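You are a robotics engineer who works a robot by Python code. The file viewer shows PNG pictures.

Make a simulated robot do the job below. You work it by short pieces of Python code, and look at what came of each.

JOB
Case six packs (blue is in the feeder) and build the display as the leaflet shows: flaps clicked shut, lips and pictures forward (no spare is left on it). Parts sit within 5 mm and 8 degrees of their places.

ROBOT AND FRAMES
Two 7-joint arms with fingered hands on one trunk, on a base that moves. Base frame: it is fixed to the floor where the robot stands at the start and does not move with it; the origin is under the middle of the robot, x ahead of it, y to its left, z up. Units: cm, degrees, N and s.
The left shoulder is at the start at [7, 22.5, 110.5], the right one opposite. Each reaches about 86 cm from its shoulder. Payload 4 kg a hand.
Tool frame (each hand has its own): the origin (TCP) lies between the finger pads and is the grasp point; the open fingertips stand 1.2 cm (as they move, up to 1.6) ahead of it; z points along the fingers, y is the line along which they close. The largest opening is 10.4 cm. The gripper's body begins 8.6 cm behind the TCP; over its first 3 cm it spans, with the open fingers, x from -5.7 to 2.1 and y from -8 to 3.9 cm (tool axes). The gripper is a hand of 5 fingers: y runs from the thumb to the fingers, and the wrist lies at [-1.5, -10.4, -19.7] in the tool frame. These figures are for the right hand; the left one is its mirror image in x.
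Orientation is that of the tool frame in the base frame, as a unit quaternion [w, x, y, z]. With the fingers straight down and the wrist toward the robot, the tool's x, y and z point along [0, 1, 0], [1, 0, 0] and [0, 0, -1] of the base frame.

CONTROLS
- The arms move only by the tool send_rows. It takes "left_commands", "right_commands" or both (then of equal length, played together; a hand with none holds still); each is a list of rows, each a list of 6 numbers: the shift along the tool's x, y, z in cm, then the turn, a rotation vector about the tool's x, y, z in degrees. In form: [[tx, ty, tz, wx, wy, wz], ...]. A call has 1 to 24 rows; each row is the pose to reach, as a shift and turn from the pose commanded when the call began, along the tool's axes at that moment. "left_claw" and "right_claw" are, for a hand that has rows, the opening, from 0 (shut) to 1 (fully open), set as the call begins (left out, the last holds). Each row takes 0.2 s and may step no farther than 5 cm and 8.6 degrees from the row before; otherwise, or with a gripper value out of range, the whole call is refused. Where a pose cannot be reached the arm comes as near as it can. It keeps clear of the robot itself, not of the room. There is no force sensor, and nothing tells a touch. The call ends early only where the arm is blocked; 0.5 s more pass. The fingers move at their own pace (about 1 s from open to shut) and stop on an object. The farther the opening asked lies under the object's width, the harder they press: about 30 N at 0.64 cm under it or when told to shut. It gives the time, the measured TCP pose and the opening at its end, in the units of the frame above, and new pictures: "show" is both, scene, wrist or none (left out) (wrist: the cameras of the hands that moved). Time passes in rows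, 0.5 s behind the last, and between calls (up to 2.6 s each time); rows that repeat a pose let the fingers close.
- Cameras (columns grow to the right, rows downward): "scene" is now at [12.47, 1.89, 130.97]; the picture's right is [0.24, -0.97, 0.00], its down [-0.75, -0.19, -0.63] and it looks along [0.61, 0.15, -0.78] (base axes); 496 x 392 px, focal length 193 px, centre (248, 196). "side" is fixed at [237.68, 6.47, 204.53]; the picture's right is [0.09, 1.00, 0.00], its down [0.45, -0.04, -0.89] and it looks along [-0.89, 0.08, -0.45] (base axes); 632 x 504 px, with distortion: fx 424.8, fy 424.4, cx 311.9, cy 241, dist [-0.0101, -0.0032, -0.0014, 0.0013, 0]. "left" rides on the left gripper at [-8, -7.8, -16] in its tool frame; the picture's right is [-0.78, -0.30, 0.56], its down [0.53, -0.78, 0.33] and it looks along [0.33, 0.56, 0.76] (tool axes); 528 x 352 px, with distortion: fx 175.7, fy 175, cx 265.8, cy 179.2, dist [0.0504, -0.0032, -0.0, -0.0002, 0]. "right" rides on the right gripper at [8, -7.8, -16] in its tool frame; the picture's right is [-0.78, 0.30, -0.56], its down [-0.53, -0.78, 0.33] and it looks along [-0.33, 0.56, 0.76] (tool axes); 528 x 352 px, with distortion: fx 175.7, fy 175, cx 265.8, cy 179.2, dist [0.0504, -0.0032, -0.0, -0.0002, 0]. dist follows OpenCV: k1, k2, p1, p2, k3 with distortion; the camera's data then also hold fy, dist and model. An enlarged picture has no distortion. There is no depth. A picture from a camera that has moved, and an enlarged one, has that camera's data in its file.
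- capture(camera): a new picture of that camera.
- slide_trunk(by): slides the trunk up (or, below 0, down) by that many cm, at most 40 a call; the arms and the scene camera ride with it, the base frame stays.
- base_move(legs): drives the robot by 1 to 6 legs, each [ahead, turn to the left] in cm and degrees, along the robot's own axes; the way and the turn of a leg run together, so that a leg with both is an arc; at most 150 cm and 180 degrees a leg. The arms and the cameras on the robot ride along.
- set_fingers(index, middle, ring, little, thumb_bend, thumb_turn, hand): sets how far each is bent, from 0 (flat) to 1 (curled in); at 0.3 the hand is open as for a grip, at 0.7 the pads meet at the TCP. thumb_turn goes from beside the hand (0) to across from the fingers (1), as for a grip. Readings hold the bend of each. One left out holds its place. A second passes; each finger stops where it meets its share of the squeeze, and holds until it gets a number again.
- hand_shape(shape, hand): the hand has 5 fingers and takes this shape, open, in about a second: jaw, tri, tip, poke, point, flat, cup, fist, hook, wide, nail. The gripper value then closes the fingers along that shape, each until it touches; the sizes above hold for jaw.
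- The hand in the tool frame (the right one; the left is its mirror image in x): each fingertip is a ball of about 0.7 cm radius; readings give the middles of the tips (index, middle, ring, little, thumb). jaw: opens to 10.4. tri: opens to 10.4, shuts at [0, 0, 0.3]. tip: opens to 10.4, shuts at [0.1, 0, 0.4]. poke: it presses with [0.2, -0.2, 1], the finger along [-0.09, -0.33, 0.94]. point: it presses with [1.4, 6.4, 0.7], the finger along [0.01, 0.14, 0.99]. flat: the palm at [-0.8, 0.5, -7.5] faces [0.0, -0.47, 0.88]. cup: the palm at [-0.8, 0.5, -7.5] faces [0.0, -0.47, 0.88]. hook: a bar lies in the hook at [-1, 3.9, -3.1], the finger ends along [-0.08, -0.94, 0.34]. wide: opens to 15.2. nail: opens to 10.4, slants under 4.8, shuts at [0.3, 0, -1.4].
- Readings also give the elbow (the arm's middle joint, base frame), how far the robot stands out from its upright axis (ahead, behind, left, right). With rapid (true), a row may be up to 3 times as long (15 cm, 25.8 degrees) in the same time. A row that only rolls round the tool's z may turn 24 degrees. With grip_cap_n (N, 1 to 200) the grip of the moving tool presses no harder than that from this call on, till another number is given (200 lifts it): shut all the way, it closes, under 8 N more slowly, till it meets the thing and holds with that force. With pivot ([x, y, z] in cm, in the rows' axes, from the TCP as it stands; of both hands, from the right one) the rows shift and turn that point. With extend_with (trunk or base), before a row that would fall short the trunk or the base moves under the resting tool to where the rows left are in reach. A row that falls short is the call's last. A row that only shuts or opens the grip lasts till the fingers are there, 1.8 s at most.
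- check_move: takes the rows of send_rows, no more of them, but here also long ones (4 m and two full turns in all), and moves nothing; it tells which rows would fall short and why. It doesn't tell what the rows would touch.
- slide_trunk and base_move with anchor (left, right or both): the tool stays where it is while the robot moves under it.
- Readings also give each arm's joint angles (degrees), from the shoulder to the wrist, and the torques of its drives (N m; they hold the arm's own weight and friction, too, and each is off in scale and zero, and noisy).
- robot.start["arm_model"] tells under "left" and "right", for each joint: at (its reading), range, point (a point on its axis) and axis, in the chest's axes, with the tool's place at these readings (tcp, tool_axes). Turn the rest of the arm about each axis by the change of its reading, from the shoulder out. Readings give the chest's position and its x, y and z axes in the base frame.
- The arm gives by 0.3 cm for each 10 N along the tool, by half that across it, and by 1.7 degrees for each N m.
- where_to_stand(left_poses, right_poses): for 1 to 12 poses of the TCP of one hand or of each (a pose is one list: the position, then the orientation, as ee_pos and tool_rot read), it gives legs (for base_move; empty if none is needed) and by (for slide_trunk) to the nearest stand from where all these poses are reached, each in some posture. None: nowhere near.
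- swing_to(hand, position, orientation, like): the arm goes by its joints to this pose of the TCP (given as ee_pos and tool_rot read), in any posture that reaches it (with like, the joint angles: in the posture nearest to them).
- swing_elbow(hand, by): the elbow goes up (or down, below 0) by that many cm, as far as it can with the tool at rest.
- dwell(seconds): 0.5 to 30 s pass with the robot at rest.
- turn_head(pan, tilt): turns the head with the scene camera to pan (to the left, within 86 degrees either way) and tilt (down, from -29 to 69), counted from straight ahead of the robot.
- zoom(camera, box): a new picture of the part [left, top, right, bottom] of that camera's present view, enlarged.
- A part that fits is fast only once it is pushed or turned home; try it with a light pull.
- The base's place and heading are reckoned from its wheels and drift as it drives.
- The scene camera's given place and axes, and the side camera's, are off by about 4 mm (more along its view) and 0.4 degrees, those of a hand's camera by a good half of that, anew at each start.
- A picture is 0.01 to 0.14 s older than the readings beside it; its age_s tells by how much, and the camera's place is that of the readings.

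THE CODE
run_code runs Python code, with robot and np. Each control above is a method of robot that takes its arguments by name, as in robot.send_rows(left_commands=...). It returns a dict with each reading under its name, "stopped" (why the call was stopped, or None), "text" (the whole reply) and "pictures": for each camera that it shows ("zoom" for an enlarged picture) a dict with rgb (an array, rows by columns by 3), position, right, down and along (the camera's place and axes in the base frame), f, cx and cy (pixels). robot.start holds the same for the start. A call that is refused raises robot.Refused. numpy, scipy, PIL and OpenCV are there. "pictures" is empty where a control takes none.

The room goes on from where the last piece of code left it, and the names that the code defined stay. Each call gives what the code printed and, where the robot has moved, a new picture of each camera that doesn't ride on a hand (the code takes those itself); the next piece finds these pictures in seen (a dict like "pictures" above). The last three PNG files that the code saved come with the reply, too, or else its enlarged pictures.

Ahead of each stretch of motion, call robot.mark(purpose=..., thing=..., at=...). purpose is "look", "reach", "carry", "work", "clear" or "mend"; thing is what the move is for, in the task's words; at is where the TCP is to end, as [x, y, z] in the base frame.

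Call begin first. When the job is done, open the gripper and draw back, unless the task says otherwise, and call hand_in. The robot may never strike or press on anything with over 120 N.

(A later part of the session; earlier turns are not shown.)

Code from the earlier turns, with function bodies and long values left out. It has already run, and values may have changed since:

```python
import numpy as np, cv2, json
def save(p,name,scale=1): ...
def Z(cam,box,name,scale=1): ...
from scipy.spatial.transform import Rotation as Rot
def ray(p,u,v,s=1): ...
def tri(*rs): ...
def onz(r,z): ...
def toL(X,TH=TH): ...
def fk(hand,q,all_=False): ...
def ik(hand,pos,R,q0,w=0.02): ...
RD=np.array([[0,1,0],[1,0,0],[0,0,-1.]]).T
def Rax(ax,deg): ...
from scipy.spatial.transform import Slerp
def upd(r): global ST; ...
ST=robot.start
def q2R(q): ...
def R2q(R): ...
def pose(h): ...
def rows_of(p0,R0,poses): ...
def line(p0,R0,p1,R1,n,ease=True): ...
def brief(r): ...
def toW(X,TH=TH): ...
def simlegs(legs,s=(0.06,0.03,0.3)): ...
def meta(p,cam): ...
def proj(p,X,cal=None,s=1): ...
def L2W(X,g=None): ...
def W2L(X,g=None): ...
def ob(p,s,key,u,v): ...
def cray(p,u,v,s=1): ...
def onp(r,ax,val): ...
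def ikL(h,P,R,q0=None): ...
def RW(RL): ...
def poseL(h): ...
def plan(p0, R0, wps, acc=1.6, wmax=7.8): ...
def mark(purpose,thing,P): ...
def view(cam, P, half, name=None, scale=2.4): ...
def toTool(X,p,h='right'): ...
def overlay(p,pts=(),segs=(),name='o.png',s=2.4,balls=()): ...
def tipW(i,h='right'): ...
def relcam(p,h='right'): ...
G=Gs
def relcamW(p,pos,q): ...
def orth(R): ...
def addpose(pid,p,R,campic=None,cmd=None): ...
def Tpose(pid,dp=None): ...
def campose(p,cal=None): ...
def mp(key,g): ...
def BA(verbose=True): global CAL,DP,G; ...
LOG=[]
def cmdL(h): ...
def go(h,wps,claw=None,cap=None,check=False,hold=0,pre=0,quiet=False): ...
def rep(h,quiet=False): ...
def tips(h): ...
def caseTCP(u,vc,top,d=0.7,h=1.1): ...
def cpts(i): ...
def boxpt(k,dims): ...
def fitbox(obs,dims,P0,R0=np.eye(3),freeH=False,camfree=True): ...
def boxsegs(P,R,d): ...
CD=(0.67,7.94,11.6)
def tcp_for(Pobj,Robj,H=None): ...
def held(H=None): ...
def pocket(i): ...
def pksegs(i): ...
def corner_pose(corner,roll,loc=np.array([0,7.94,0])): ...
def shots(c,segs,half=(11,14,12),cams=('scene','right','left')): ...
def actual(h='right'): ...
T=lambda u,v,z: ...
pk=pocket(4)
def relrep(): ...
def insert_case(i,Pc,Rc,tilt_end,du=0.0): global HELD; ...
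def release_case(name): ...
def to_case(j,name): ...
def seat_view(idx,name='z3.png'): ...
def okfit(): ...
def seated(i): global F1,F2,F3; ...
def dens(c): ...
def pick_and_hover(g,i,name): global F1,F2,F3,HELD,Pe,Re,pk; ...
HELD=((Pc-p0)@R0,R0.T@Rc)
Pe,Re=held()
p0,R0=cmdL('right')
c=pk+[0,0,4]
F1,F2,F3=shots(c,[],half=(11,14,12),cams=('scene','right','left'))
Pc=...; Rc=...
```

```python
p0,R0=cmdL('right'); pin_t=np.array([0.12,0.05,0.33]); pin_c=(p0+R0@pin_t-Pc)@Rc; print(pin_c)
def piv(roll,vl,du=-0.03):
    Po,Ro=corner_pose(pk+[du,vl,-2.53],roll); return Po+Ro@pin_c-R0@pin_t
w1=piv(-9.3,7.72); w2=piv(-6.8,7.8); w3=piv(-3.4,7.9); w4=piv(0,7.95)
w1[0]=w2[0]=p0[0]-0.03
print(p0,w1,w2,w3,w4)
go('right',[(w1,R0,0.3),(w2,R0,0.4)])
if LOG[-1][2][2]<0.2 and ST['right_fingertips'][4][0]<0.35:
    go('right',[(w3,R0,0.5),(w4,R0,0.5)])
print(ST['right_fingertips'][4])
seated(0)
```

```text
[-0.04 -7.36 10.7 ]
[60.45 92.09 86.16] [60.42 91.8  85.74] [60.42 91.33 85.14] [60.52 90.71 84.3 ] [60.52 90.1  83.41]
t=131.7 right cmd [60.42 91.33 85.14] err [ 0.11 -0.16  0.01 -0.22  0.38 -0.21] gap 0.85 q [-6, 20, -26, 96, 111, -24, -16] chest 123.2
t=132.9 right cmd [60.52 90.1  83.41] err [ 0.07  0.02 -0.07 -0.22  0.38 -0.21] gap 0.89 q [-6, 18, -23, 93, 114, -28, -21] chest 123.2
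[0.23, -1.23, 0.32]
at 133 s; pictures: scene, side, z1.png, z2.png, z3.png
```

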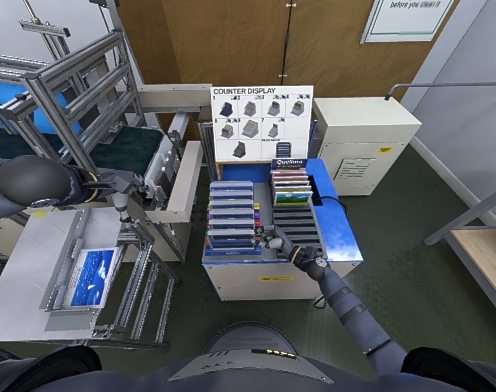

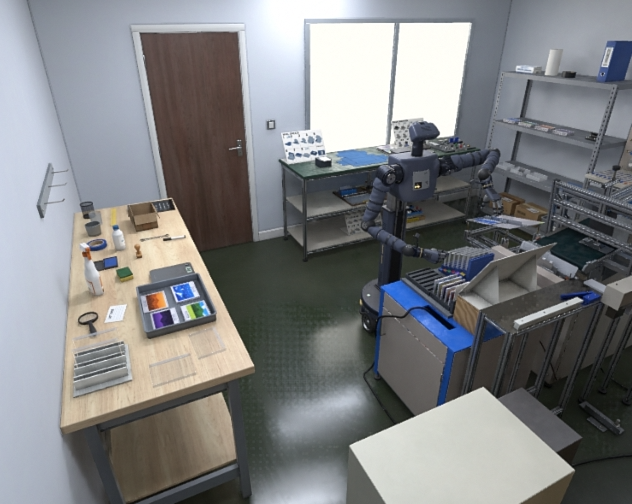

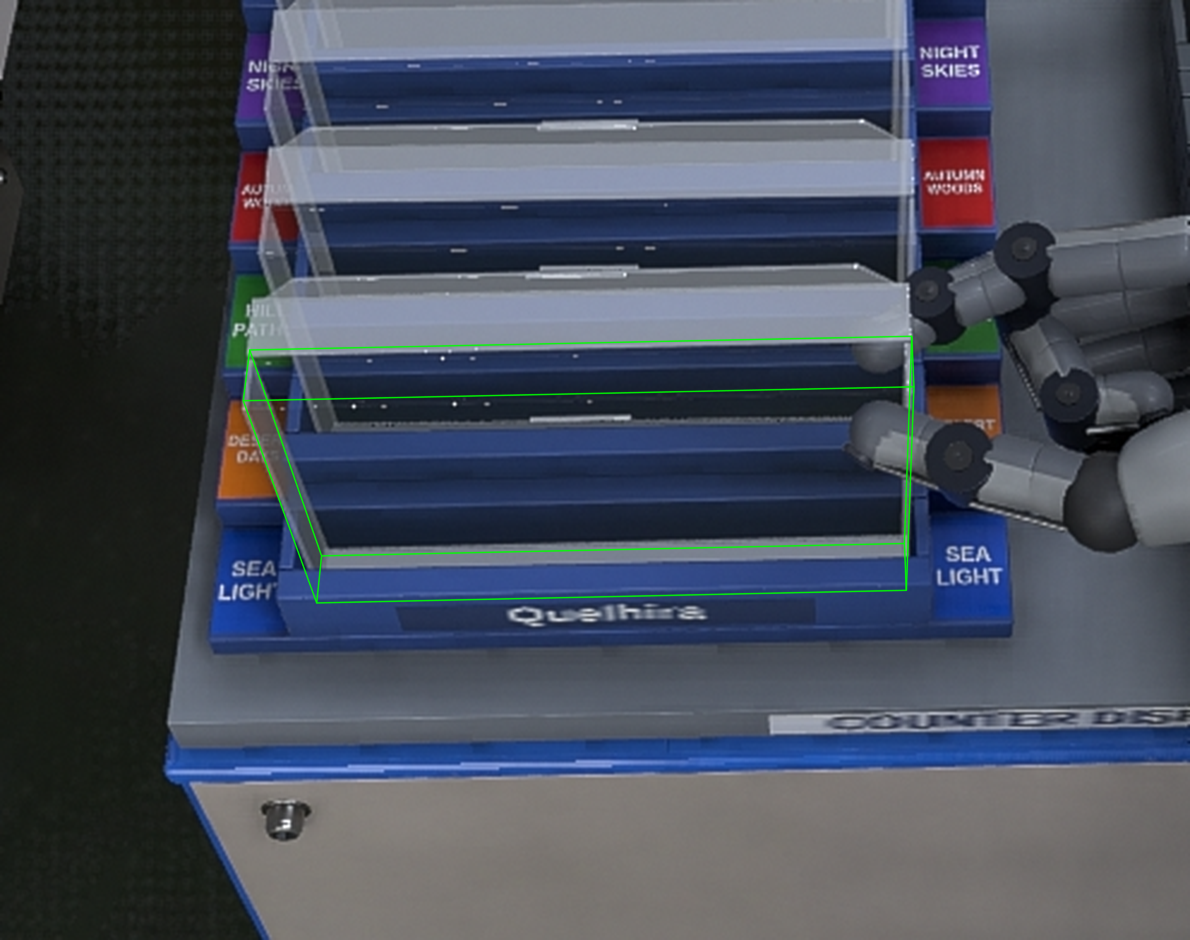

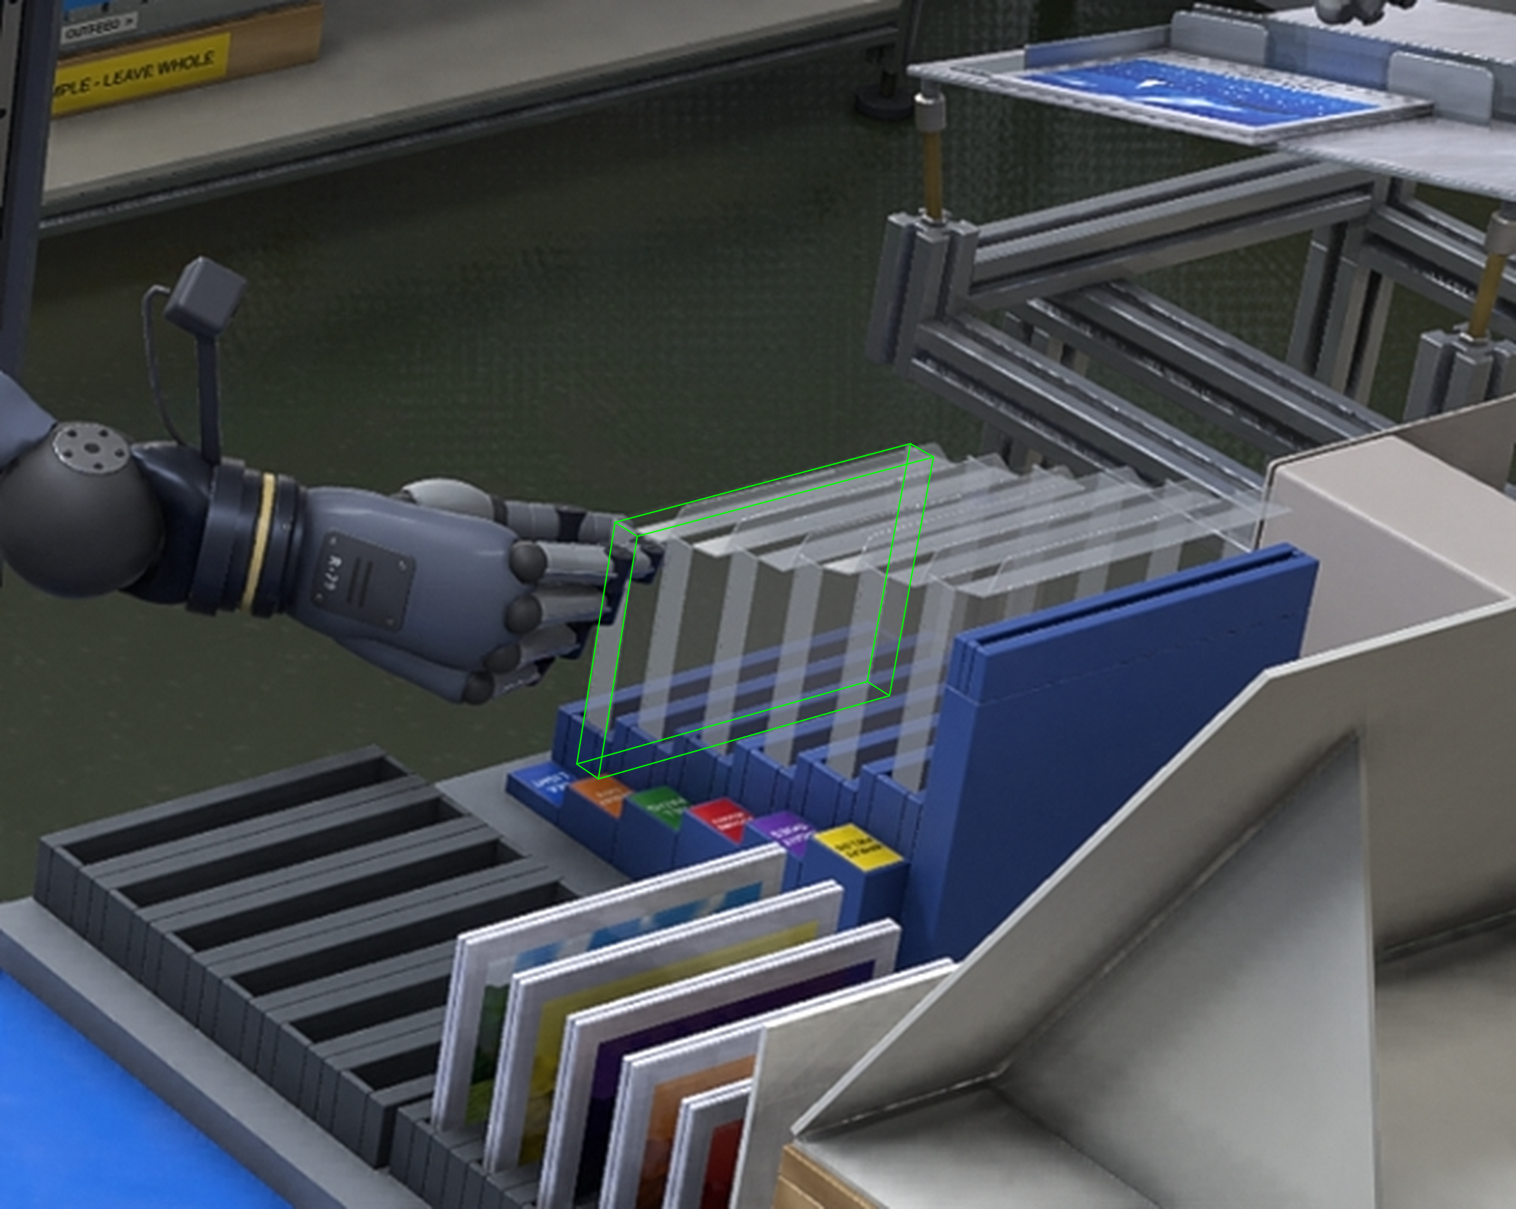

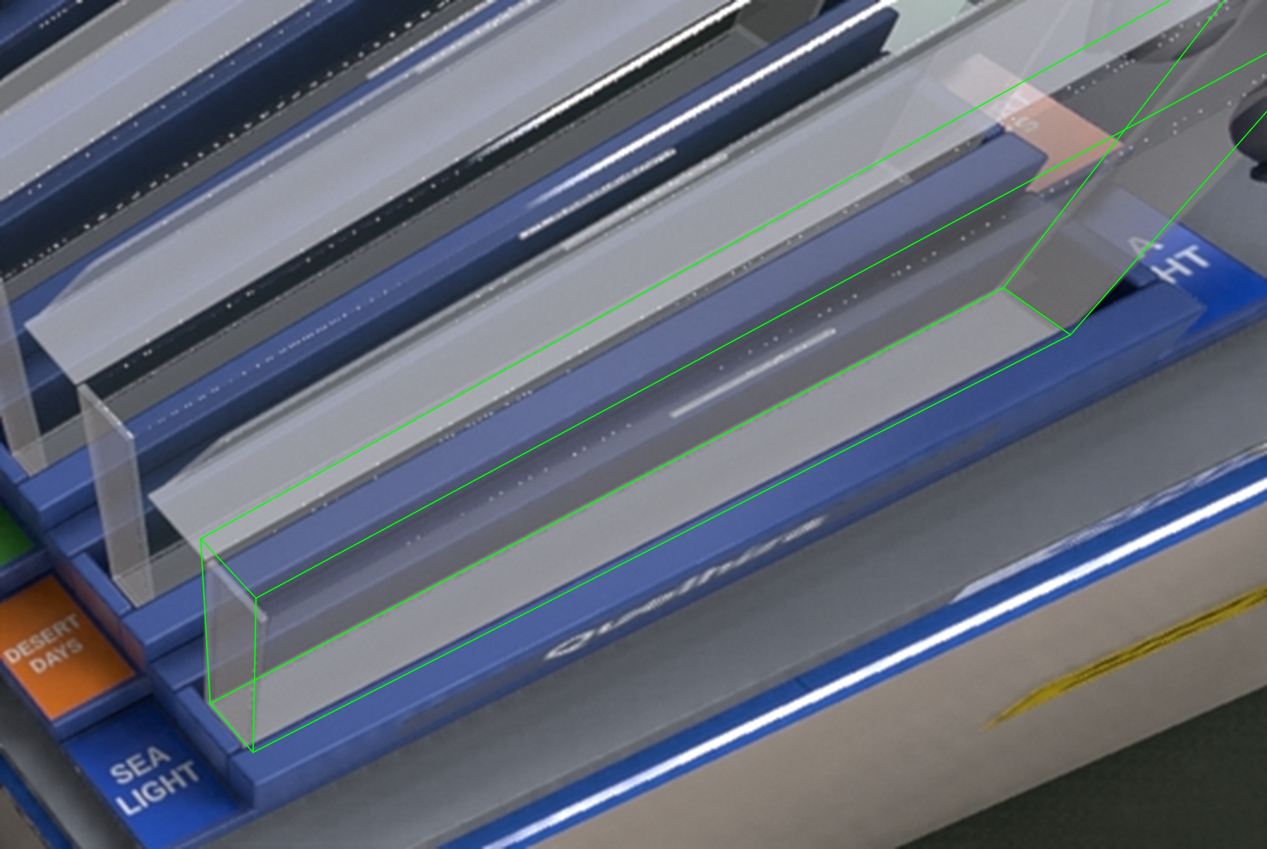

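```python
p0,R0=cmdL('right'); mark('clear','sixth case',p0-2*R0[:,2])
go('right',[(p0+[-0.05,0,0],R0,0.03),(p0+[-0.1,0,0]-1.9*R0[:,2],R0,0.8)],claw=0.175,pre=1)
RP=Rax('y',-4)@RD
def packpos(j): return np.array([G['pu0']+j*G['pp'],G['pv0'],G['pz']])
gp=packpos(1)+[0,0,-0.25]
mark('reach','yellow pack',gp)
p0,R0=cmdL('right'); sl=Slerp([0,1],Rot.from_matrix([R0,RP]))
wps=[(p0+[0,-4,4],sl(0.15).as_matrix(),3,2),(np.array([76,75,91]),sl(0.8).as_matrix(),4,4),(gp+[0,0,4.5],RP,3)]
if go('right',wps,check=True):
    go('right',wps)
    upd(robot.hand_shape(shape='tri',hand='right'))
    go('right',[(gp+[0,0,1.6],RP,0.7)],claw=0.12,hold=3)
print(ST['right_fingertips']); print(tips('right')[[0,1,4]])
def ppts(j): return [mp(('pack',j,c),G) for c in('FL','FR','BL','BR')]
def psegs(j):
    c=[mp(('pack',j,k),G) for k in('FL','FR','BR','BL')]; return [(c[i],c[(i+1)%4]) for i in range(4)]
def packview(j):
    segs=sum([psegs(k) for k in range(max(j-1,0),min(j+2,5))],[])
    for cam,h,n in (('right',5,'z1.png'),('side',10,'z2.png')):
        p=view(cam,packpos(j),h); overlay(p,segs=segs,balls=[(t,0.7) for t in tips('right')[[0,1,4]]],name=n)
packview(1); seat_view(range(6));
```

```text
t=135.2 right cmd [60.33 88.22 83.68] err [ 0.03 -0.01 -0.02 -0.38  0.48 -0.17] gap 1.98 q [-7, 20, -21, 94, 115, -30, -21] chest 123.2
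14 rows; every row is in reach
t=138.5 right cmd [83.76 72.54 87.12] err [ 0.06 -0.08 -0.01 -0.24  0.34  0.32] gap 1.98 q [46, 26, -46, 78, 25, -64, 35] chest 123.17
t=141.5 right cmd [83.76 72.54 84.22] err [ 0.01 -0.05 -0.07 -0.17  0.24  0.26] gap 1.18 q [44, 25, -46, 75, 23, -60, 36] chest 123.17
[[0.9, 1.37, 0.39], [-0.89, 1.27, 0.4], [-2.55, -0.68, -5.46], [-3.65, -0.76, -6.11], [-0.03, -1.38, 0.24]]
[[85.16 73.44 83.93]
 [85.06 71.65 83.91]
 [82.4  72.51 83.89]]
at 141 s; pictures: scene, side, z1.png, z2.png, z3.png
```

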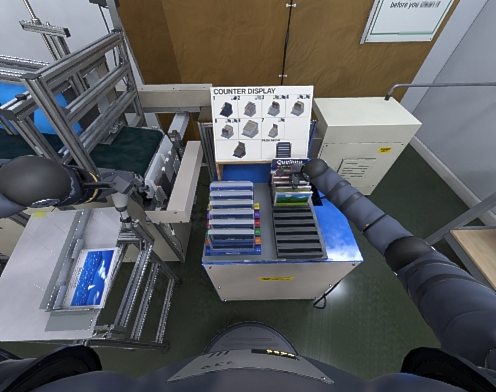

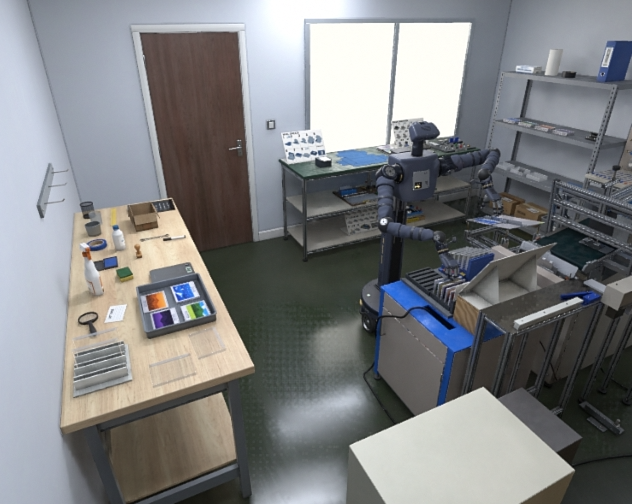

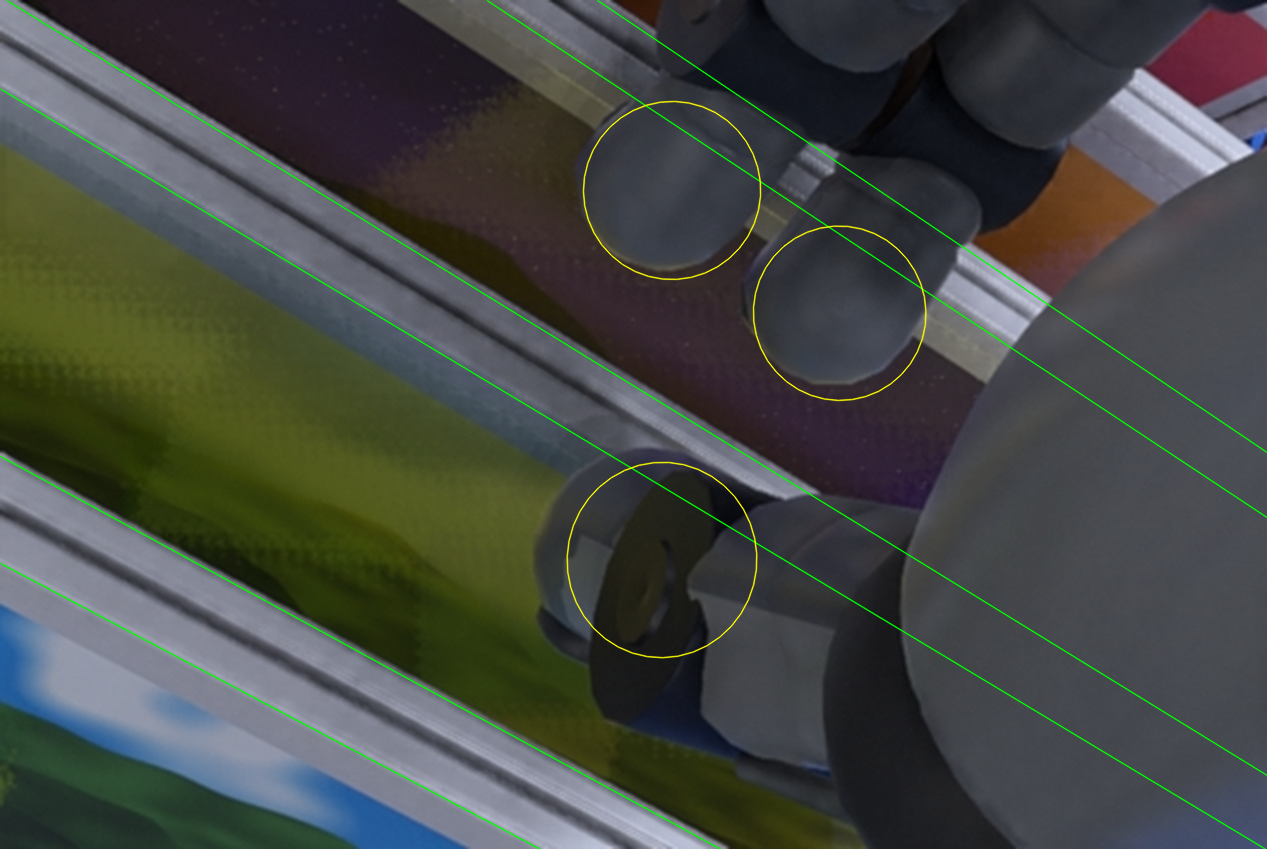

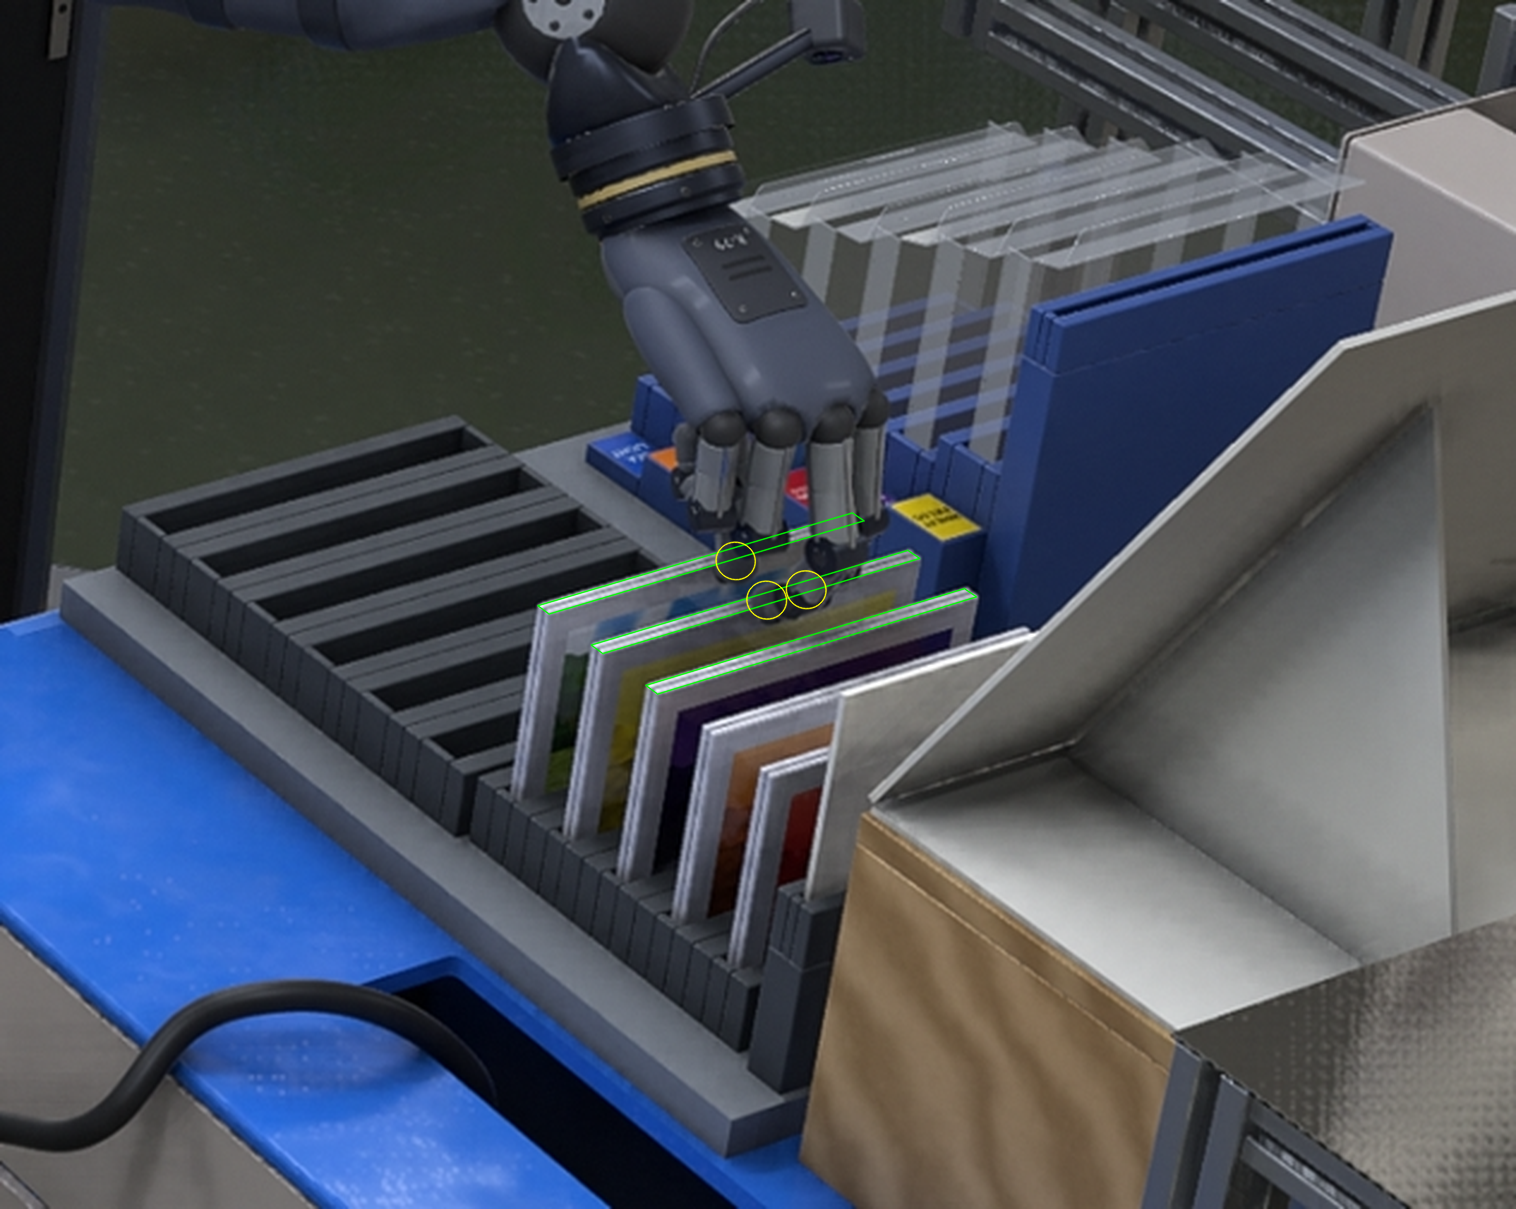

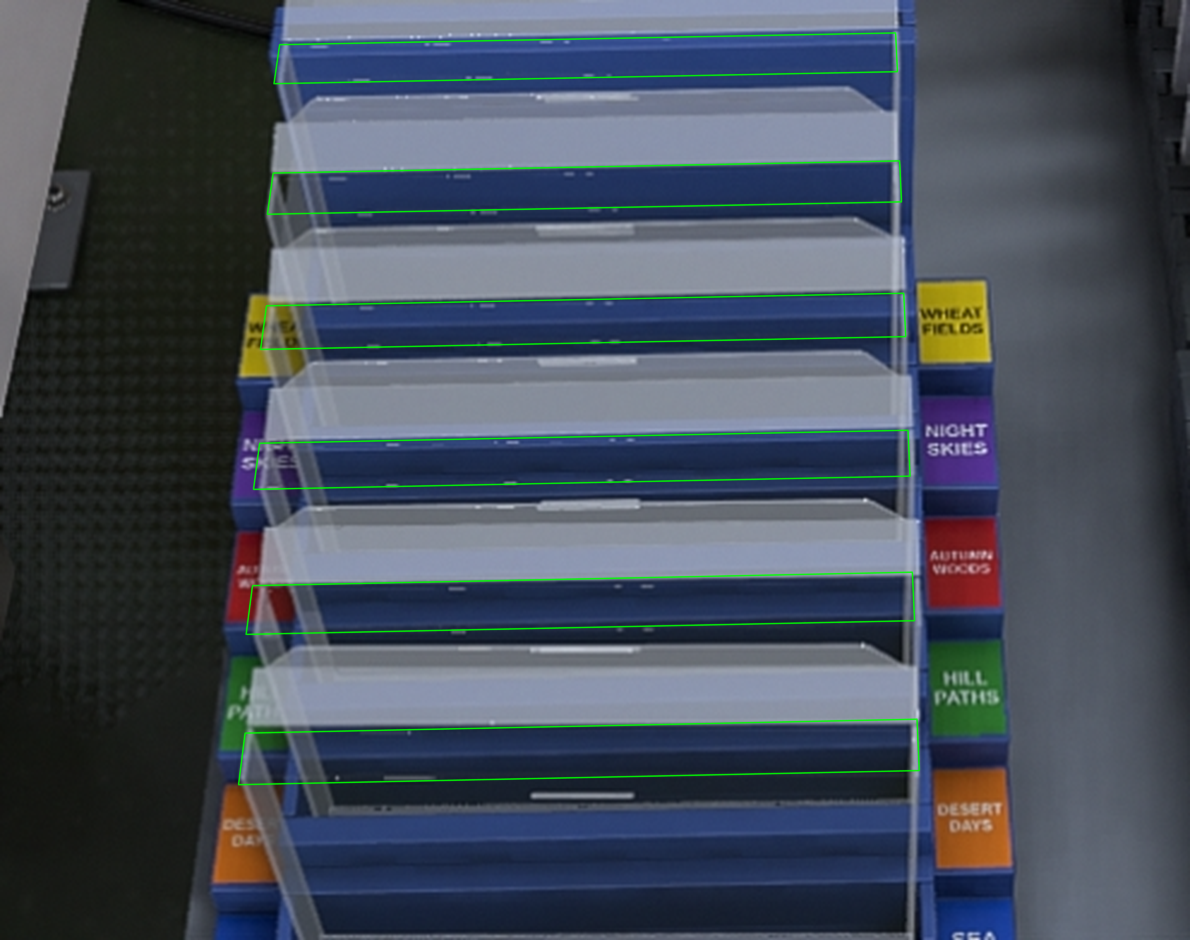

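```python
PD=(0.32,7.57,11.1)
def casetop(i): return pocket(i)+[0.07,0,9.1]
def pick_pack(j,i,name,du=0.0,H=None):
    global HELD,pk,Pe,Re,F1,F2,F3
    gp=packpos(j)+[du,0,-0.33]
    go('right',[(gp,RP,0.5)],quiet=True)
    go('right',[],claw=0,cap=10,hold=3)
    print(np.array(ST['right_fingertips'])[[0,1,4]].tolist())
    HELD=H or ((packpos(j)-[0,0,PD[2]]-gp)@RP,RP.T); pk=casetop(i)
    Pt,Rt=tcp_for(pk+[-0.2,0,2.4],np.eye(3)); print(Pt)
    mark('carry',name,Pt+[0,0,-11])
    zt=max(Pt[2],104 if i>=3 else 103)+0.3
    wps=[(gp+[0,0,4],RP,1.3),(gp+[0,0,13.5],RP,3,1.5),(np.array([min(gp[0],80 if i>=3 else Pt[0]+2),79,zt if i>=3 else Pt[2]+2]),Rt,3.5,3),(Pt+[0,-2.5,0.6 if i>=3 else 1.0],Rt,3.5,2),(Pt,Rt,1.5)]
    if go('right',wps,check=True): go('right',wps,hold=2)
    print(np.array(ST['right_fingertips'])[[0,1,4]].tolist())
    Pe,Re=held(); packshots()
def packshots(segs=()):
    global F1,F2,F3
    F1=view('scene',Pe+[0,0,4],13); F2=view('right',Pe+[0,0,5],14); F3=view('side',Pe+[0,0,4],12)
    overlay(F1,segs=segs,name='z1.png'); overlay(F2,segs=segs,name='z2.png'); overlay(F3,segs=segs,name='z3.png',s=2)
pick_pack(1,5,'yellow pack')
```

```text
t=144.2 right cmd [83.76 72.54 82.54] err [ 0.06  0.03 -0.17 -0.17  0.24  0.26] gap 0.22 q [43, 24, -47, 73, 22, -58, 36] chest 123.17
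[[0.93, 0.89, 0.39], [-0.9, 0.92, 0.38], [-0.03, -0.79, 0.22]]
[ 77.08  97.79 103.52]
17 rows; every row is in reach
t=148.2 right cmd [ 77.08  97.79 103.52] err [ 0.25  0.07 -0.3  -0.17  0.24  0.26] gap 0.14 q [63, -1, -56, 84, 18, -96, 55] chest 123.14
[[0.89, 0.81, 0.42], [-0.87, 0.82, 0.36], [0.01, -0.9, 0.29]]
at 148 s; pictures: scene, side, z1.png, z2.png, z3.png
```

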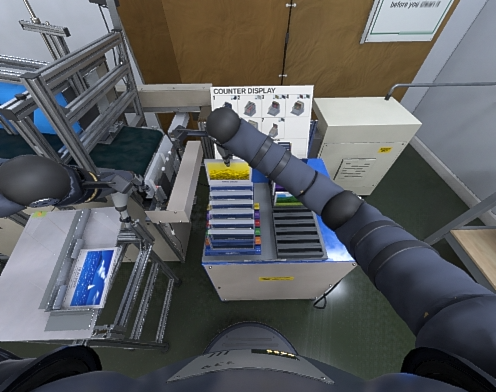

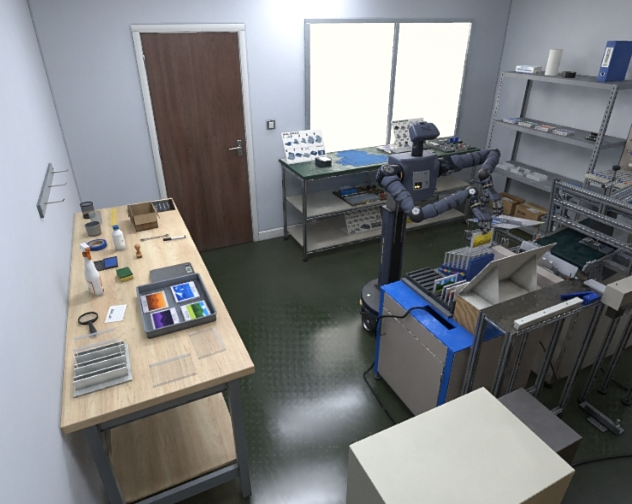

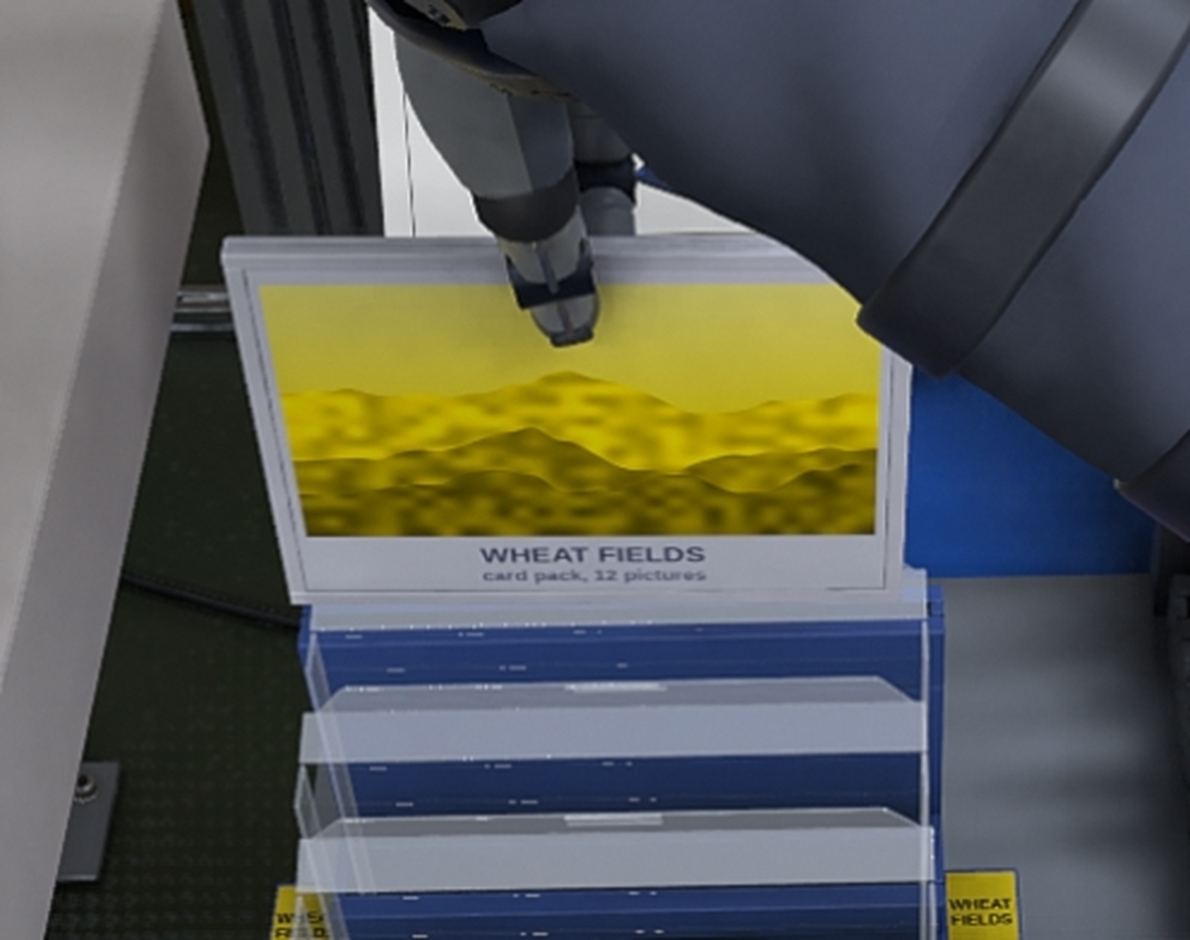

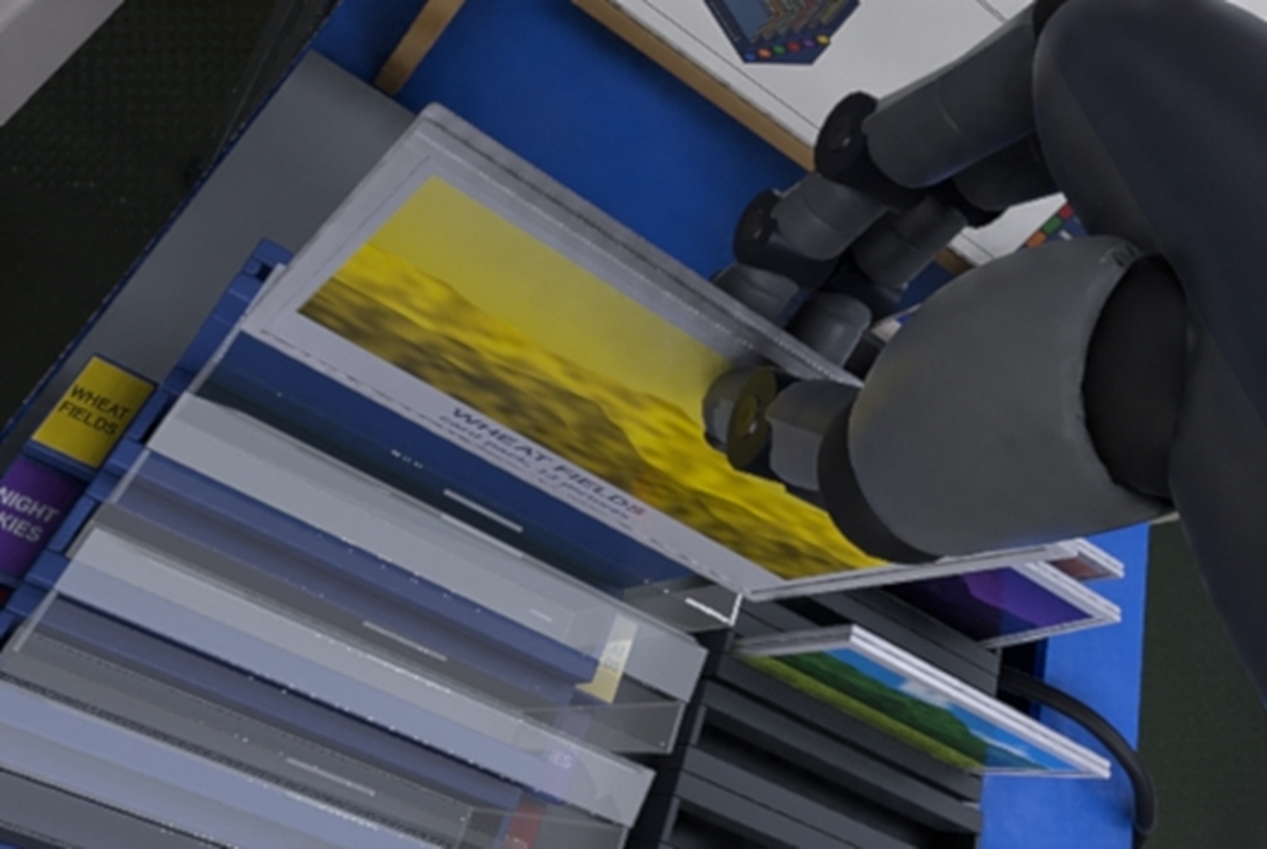

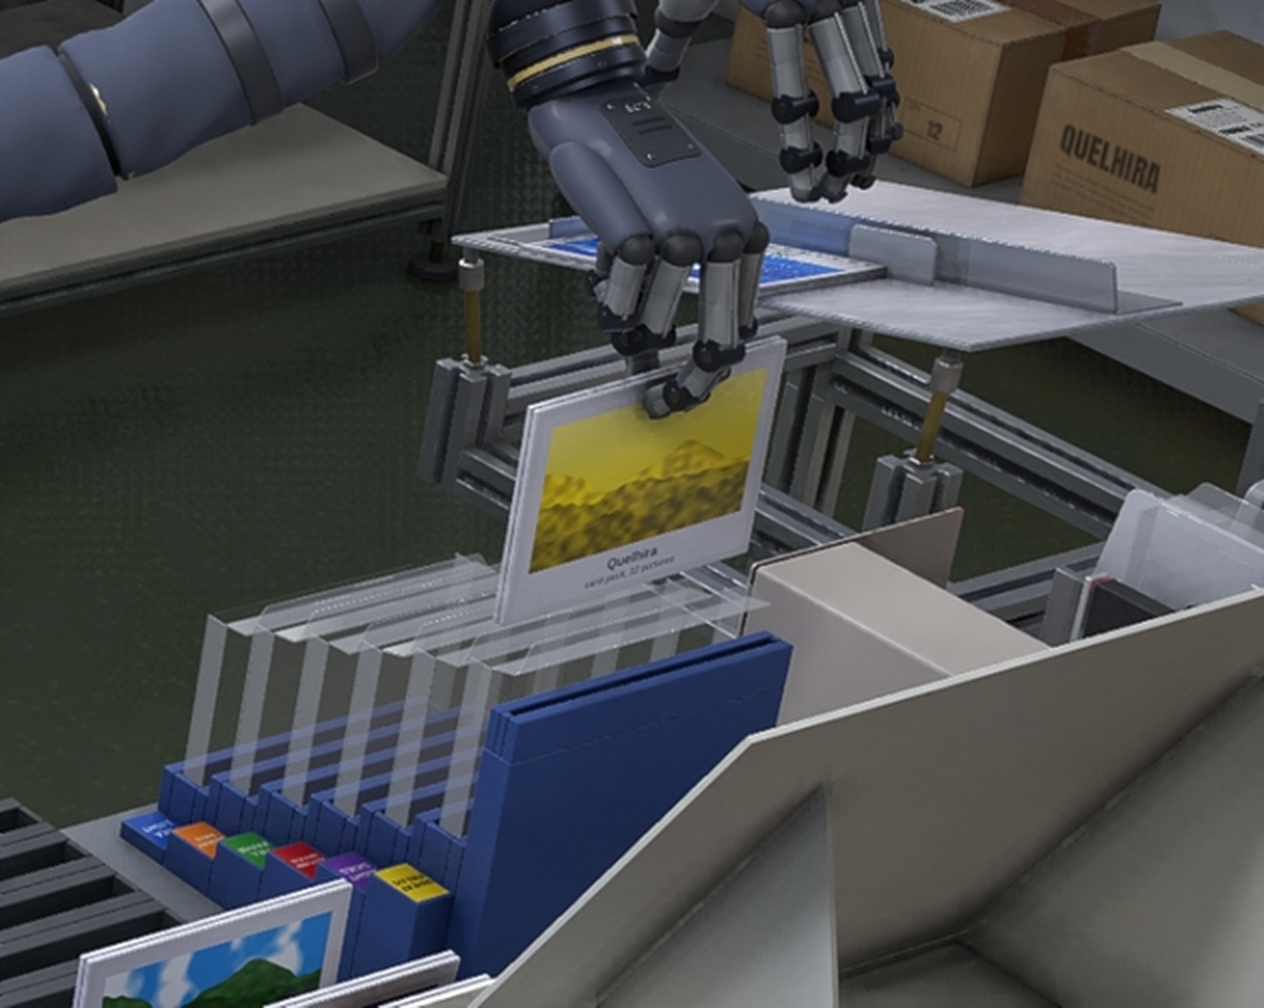

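```python
def packrep():
    print('euler',Rot.from_matrix(Rc).as_euler('xyz',degrees=True),'corners rel mouth',Pc+Rc@[0,7.57,0]-pk,Pc+Rc@[0,-7.57,0]-pk,'top',Pc+Rc@[0,0,PD[2]]-pk)
Pc,Rc=fitbox([(F1,2.4,{'tBL':(226,237),'tFL':(221,254),'bFL':(291,604),'bFR':(903,600)}),
 (F2,2.4,{'tBL':(435,102),'tFL':(418,118),'bFL':(240,329),'bFR':(746,600)}),
 (F3,2,{'tFR':(525,405),'tBL':(786,340),'bBR':(503,626),'bFR':(494,621)})],PD,Pe,freeH=True)
packrep()
def mouth(i):
    c=[casetop(i)+[a*0.67,b*7.94,0] for a,b in((-1,1),(-1,-1),(1,-1),(1,1))]; return [(c[k],c[(k+1)%4]) for k in range(4)]
F4=view('left',Pe+[0,0,1],12)
segs=boxsegs(Pc,Rc,PD)+mouth(5)
overlay(F1,segs=segs,name='z1.png'); overlay(F2,segs=segs,name='z2.png'); overlay(F4,segs=segs,name='z3.png')
```

```text
bottom [77.21 98.05 92.42] rot [ 1.46 -0.03  0.32] H 11.19 sd [0.04 0.02 0.04 0.14 0.29 0.22 0.05] res [-1, -1, 0, 0, 1, 0, -2, 0, 0, -1, -1, 5, -1, -2, 2, -1, 1, 1, -1, 0, -1, 0, -2, 0]
euler [ 1.46 -0.04  0.32] corners rel mouth [-0.12  7.83  2.27] [-0.03 -7.31  1.88] top [-0.08 -0.02 13.17]
at 148 s; pictures: z1.png, z2.png, z3.png
```

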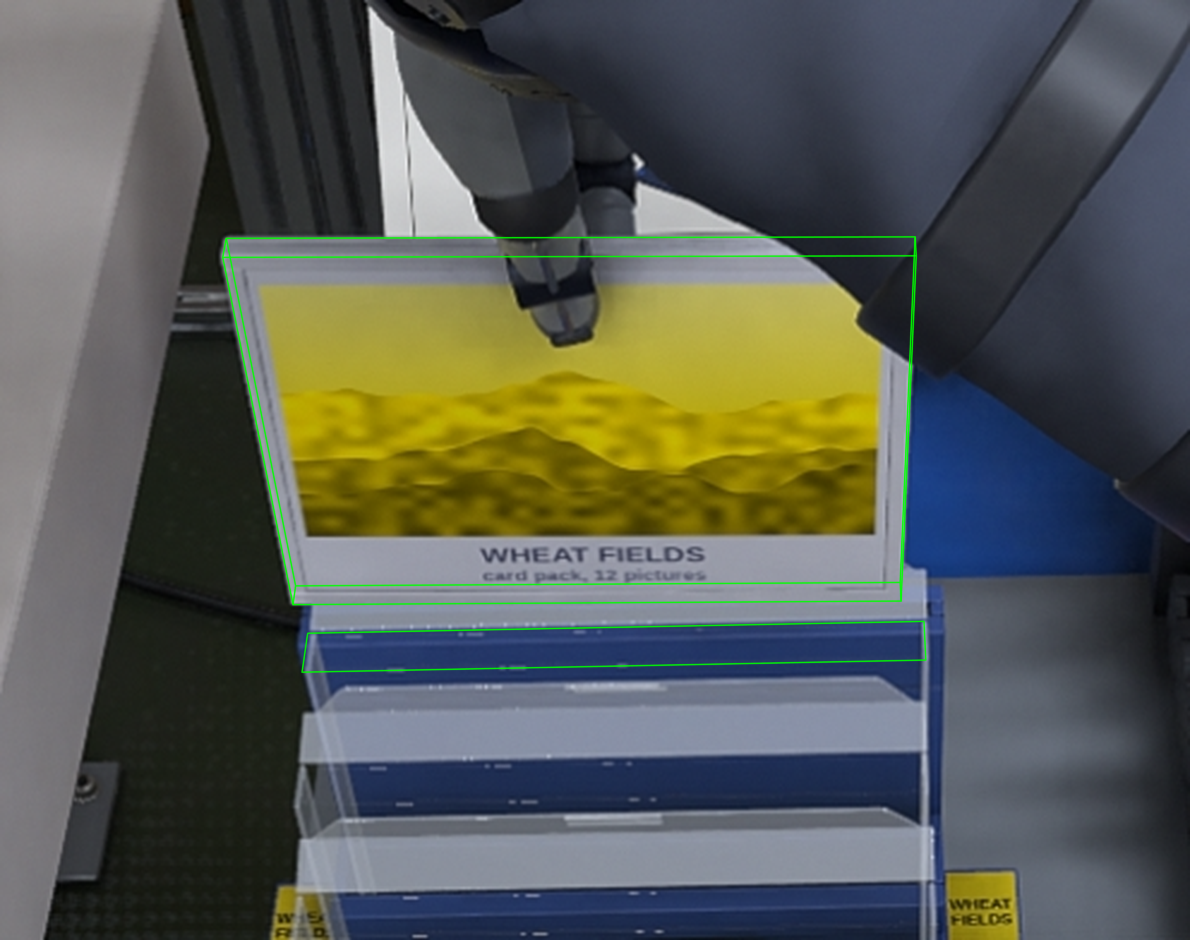

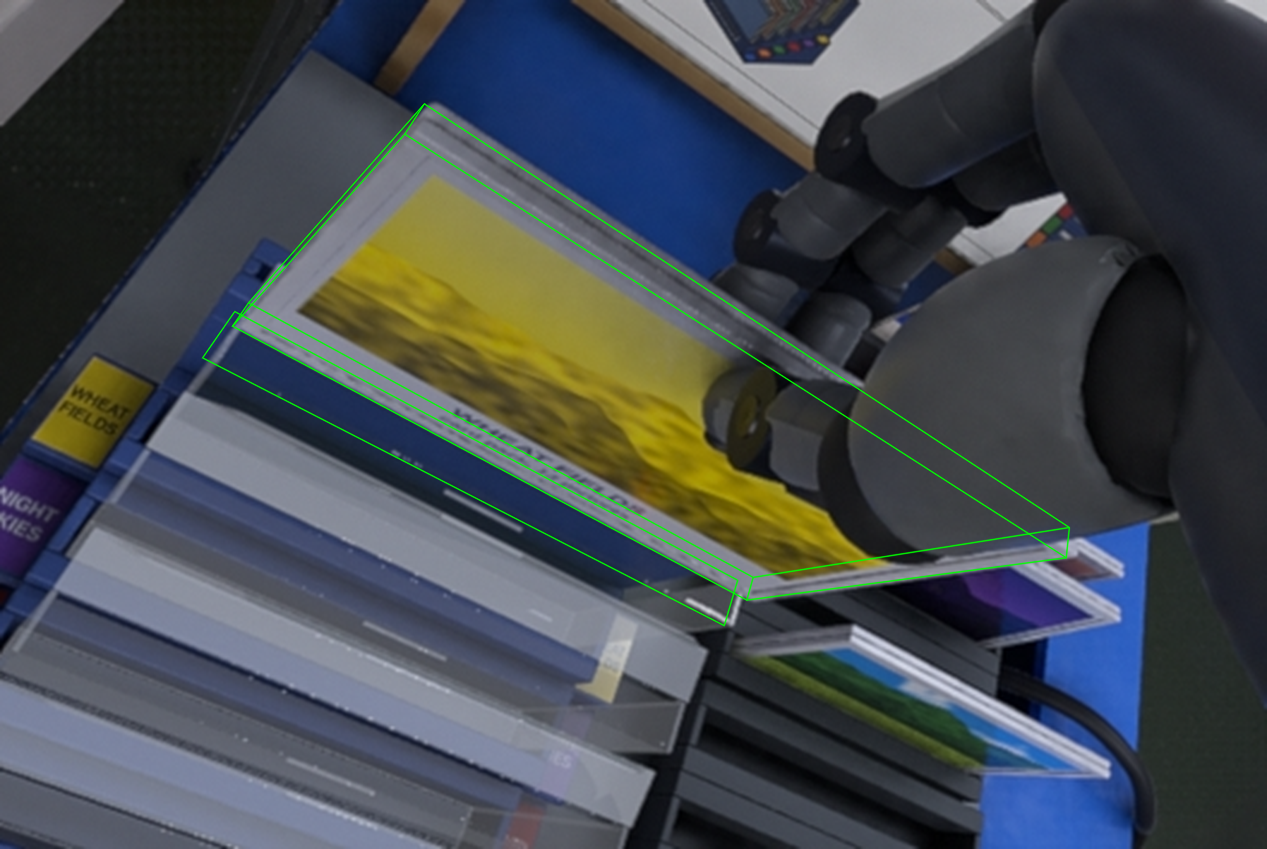

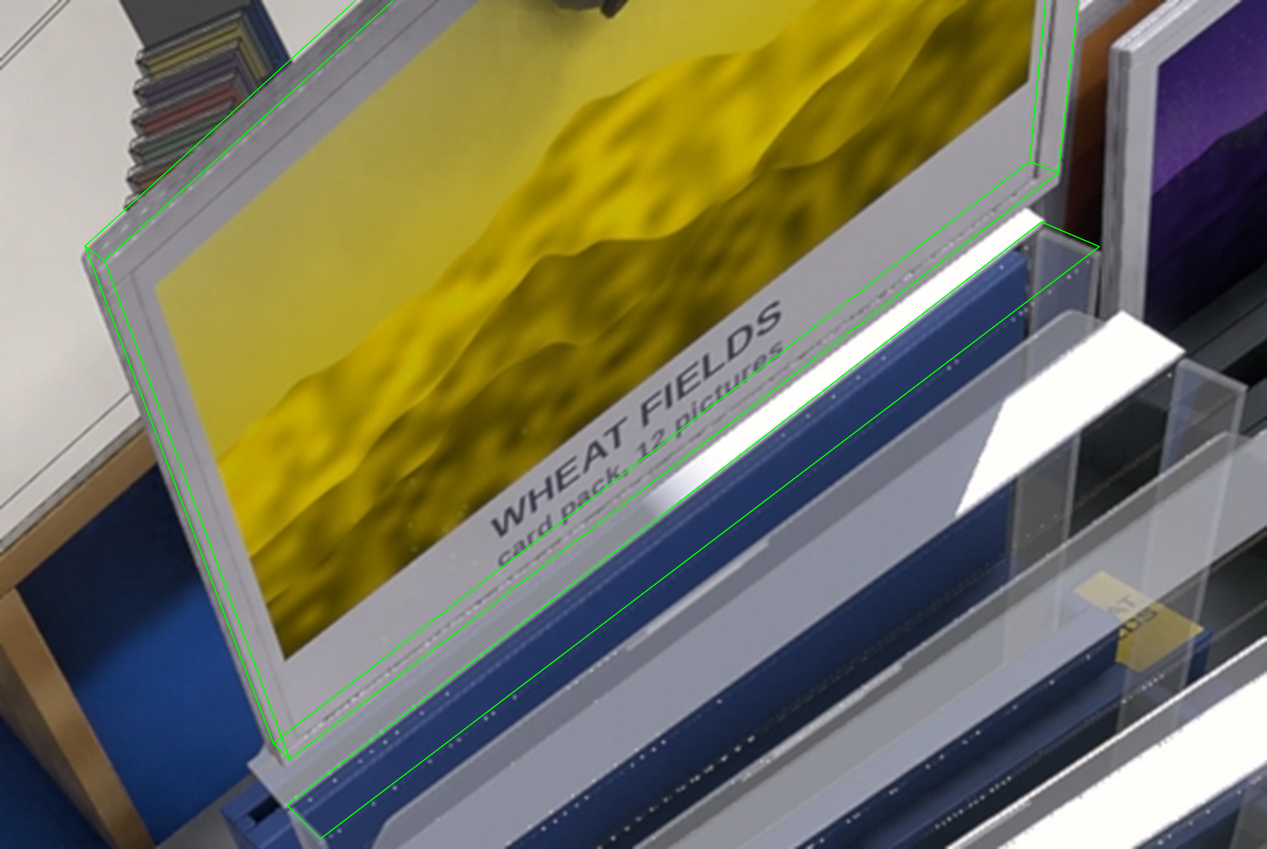

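```python
PD=(0.32,7.57,11.2)
def enter_pack(i,Pc,Rc,dv=0.0,du=-0.05):
    global HELD,Pe,Re
    p0,R0=cmdL('right'); e=LOG[-1][2][:3]
    pa_=p0+0.5*(e-[0.15,0,-0.15])      # half of this stop's own error is taken as real
    HELD=((Pc-pa_)@R0,R0.T@Rc); pk=casetop(i)+[du,dv,0]
    P1,R1=tcp_for(pk+[0,0,0.8],np.eye(3)); P2,R2=tcp_for(pk+[0,0,-0.7],np.eye(3))
    go('right',[(P1,R1,0.5),(P2,R2,0.5)])
    Pe,Re=held(); segs=boxsegs(Pe,Re,PD)
    for cam,h,n in(('scene',12,'z1.png'),('right',13,'z2.png'),('left',12,'z3.png')): overlay(view(cam,Pe+[0,0,2.5],h),segs=segs,name=n)
enter_pack(5,Pc,Rc)
```

```text
t=149.7 right cmd [ 77.16  97.85 100.67] err [ 0.3  -0.04 -0.19 -0.04  0.53  0.18] gap 0.13 q [61, -1, -57, 82, 16, -95, 55] chest 123.14
at 150 s; pictures: scene, side, z1.png, z2.png, z3.png
```

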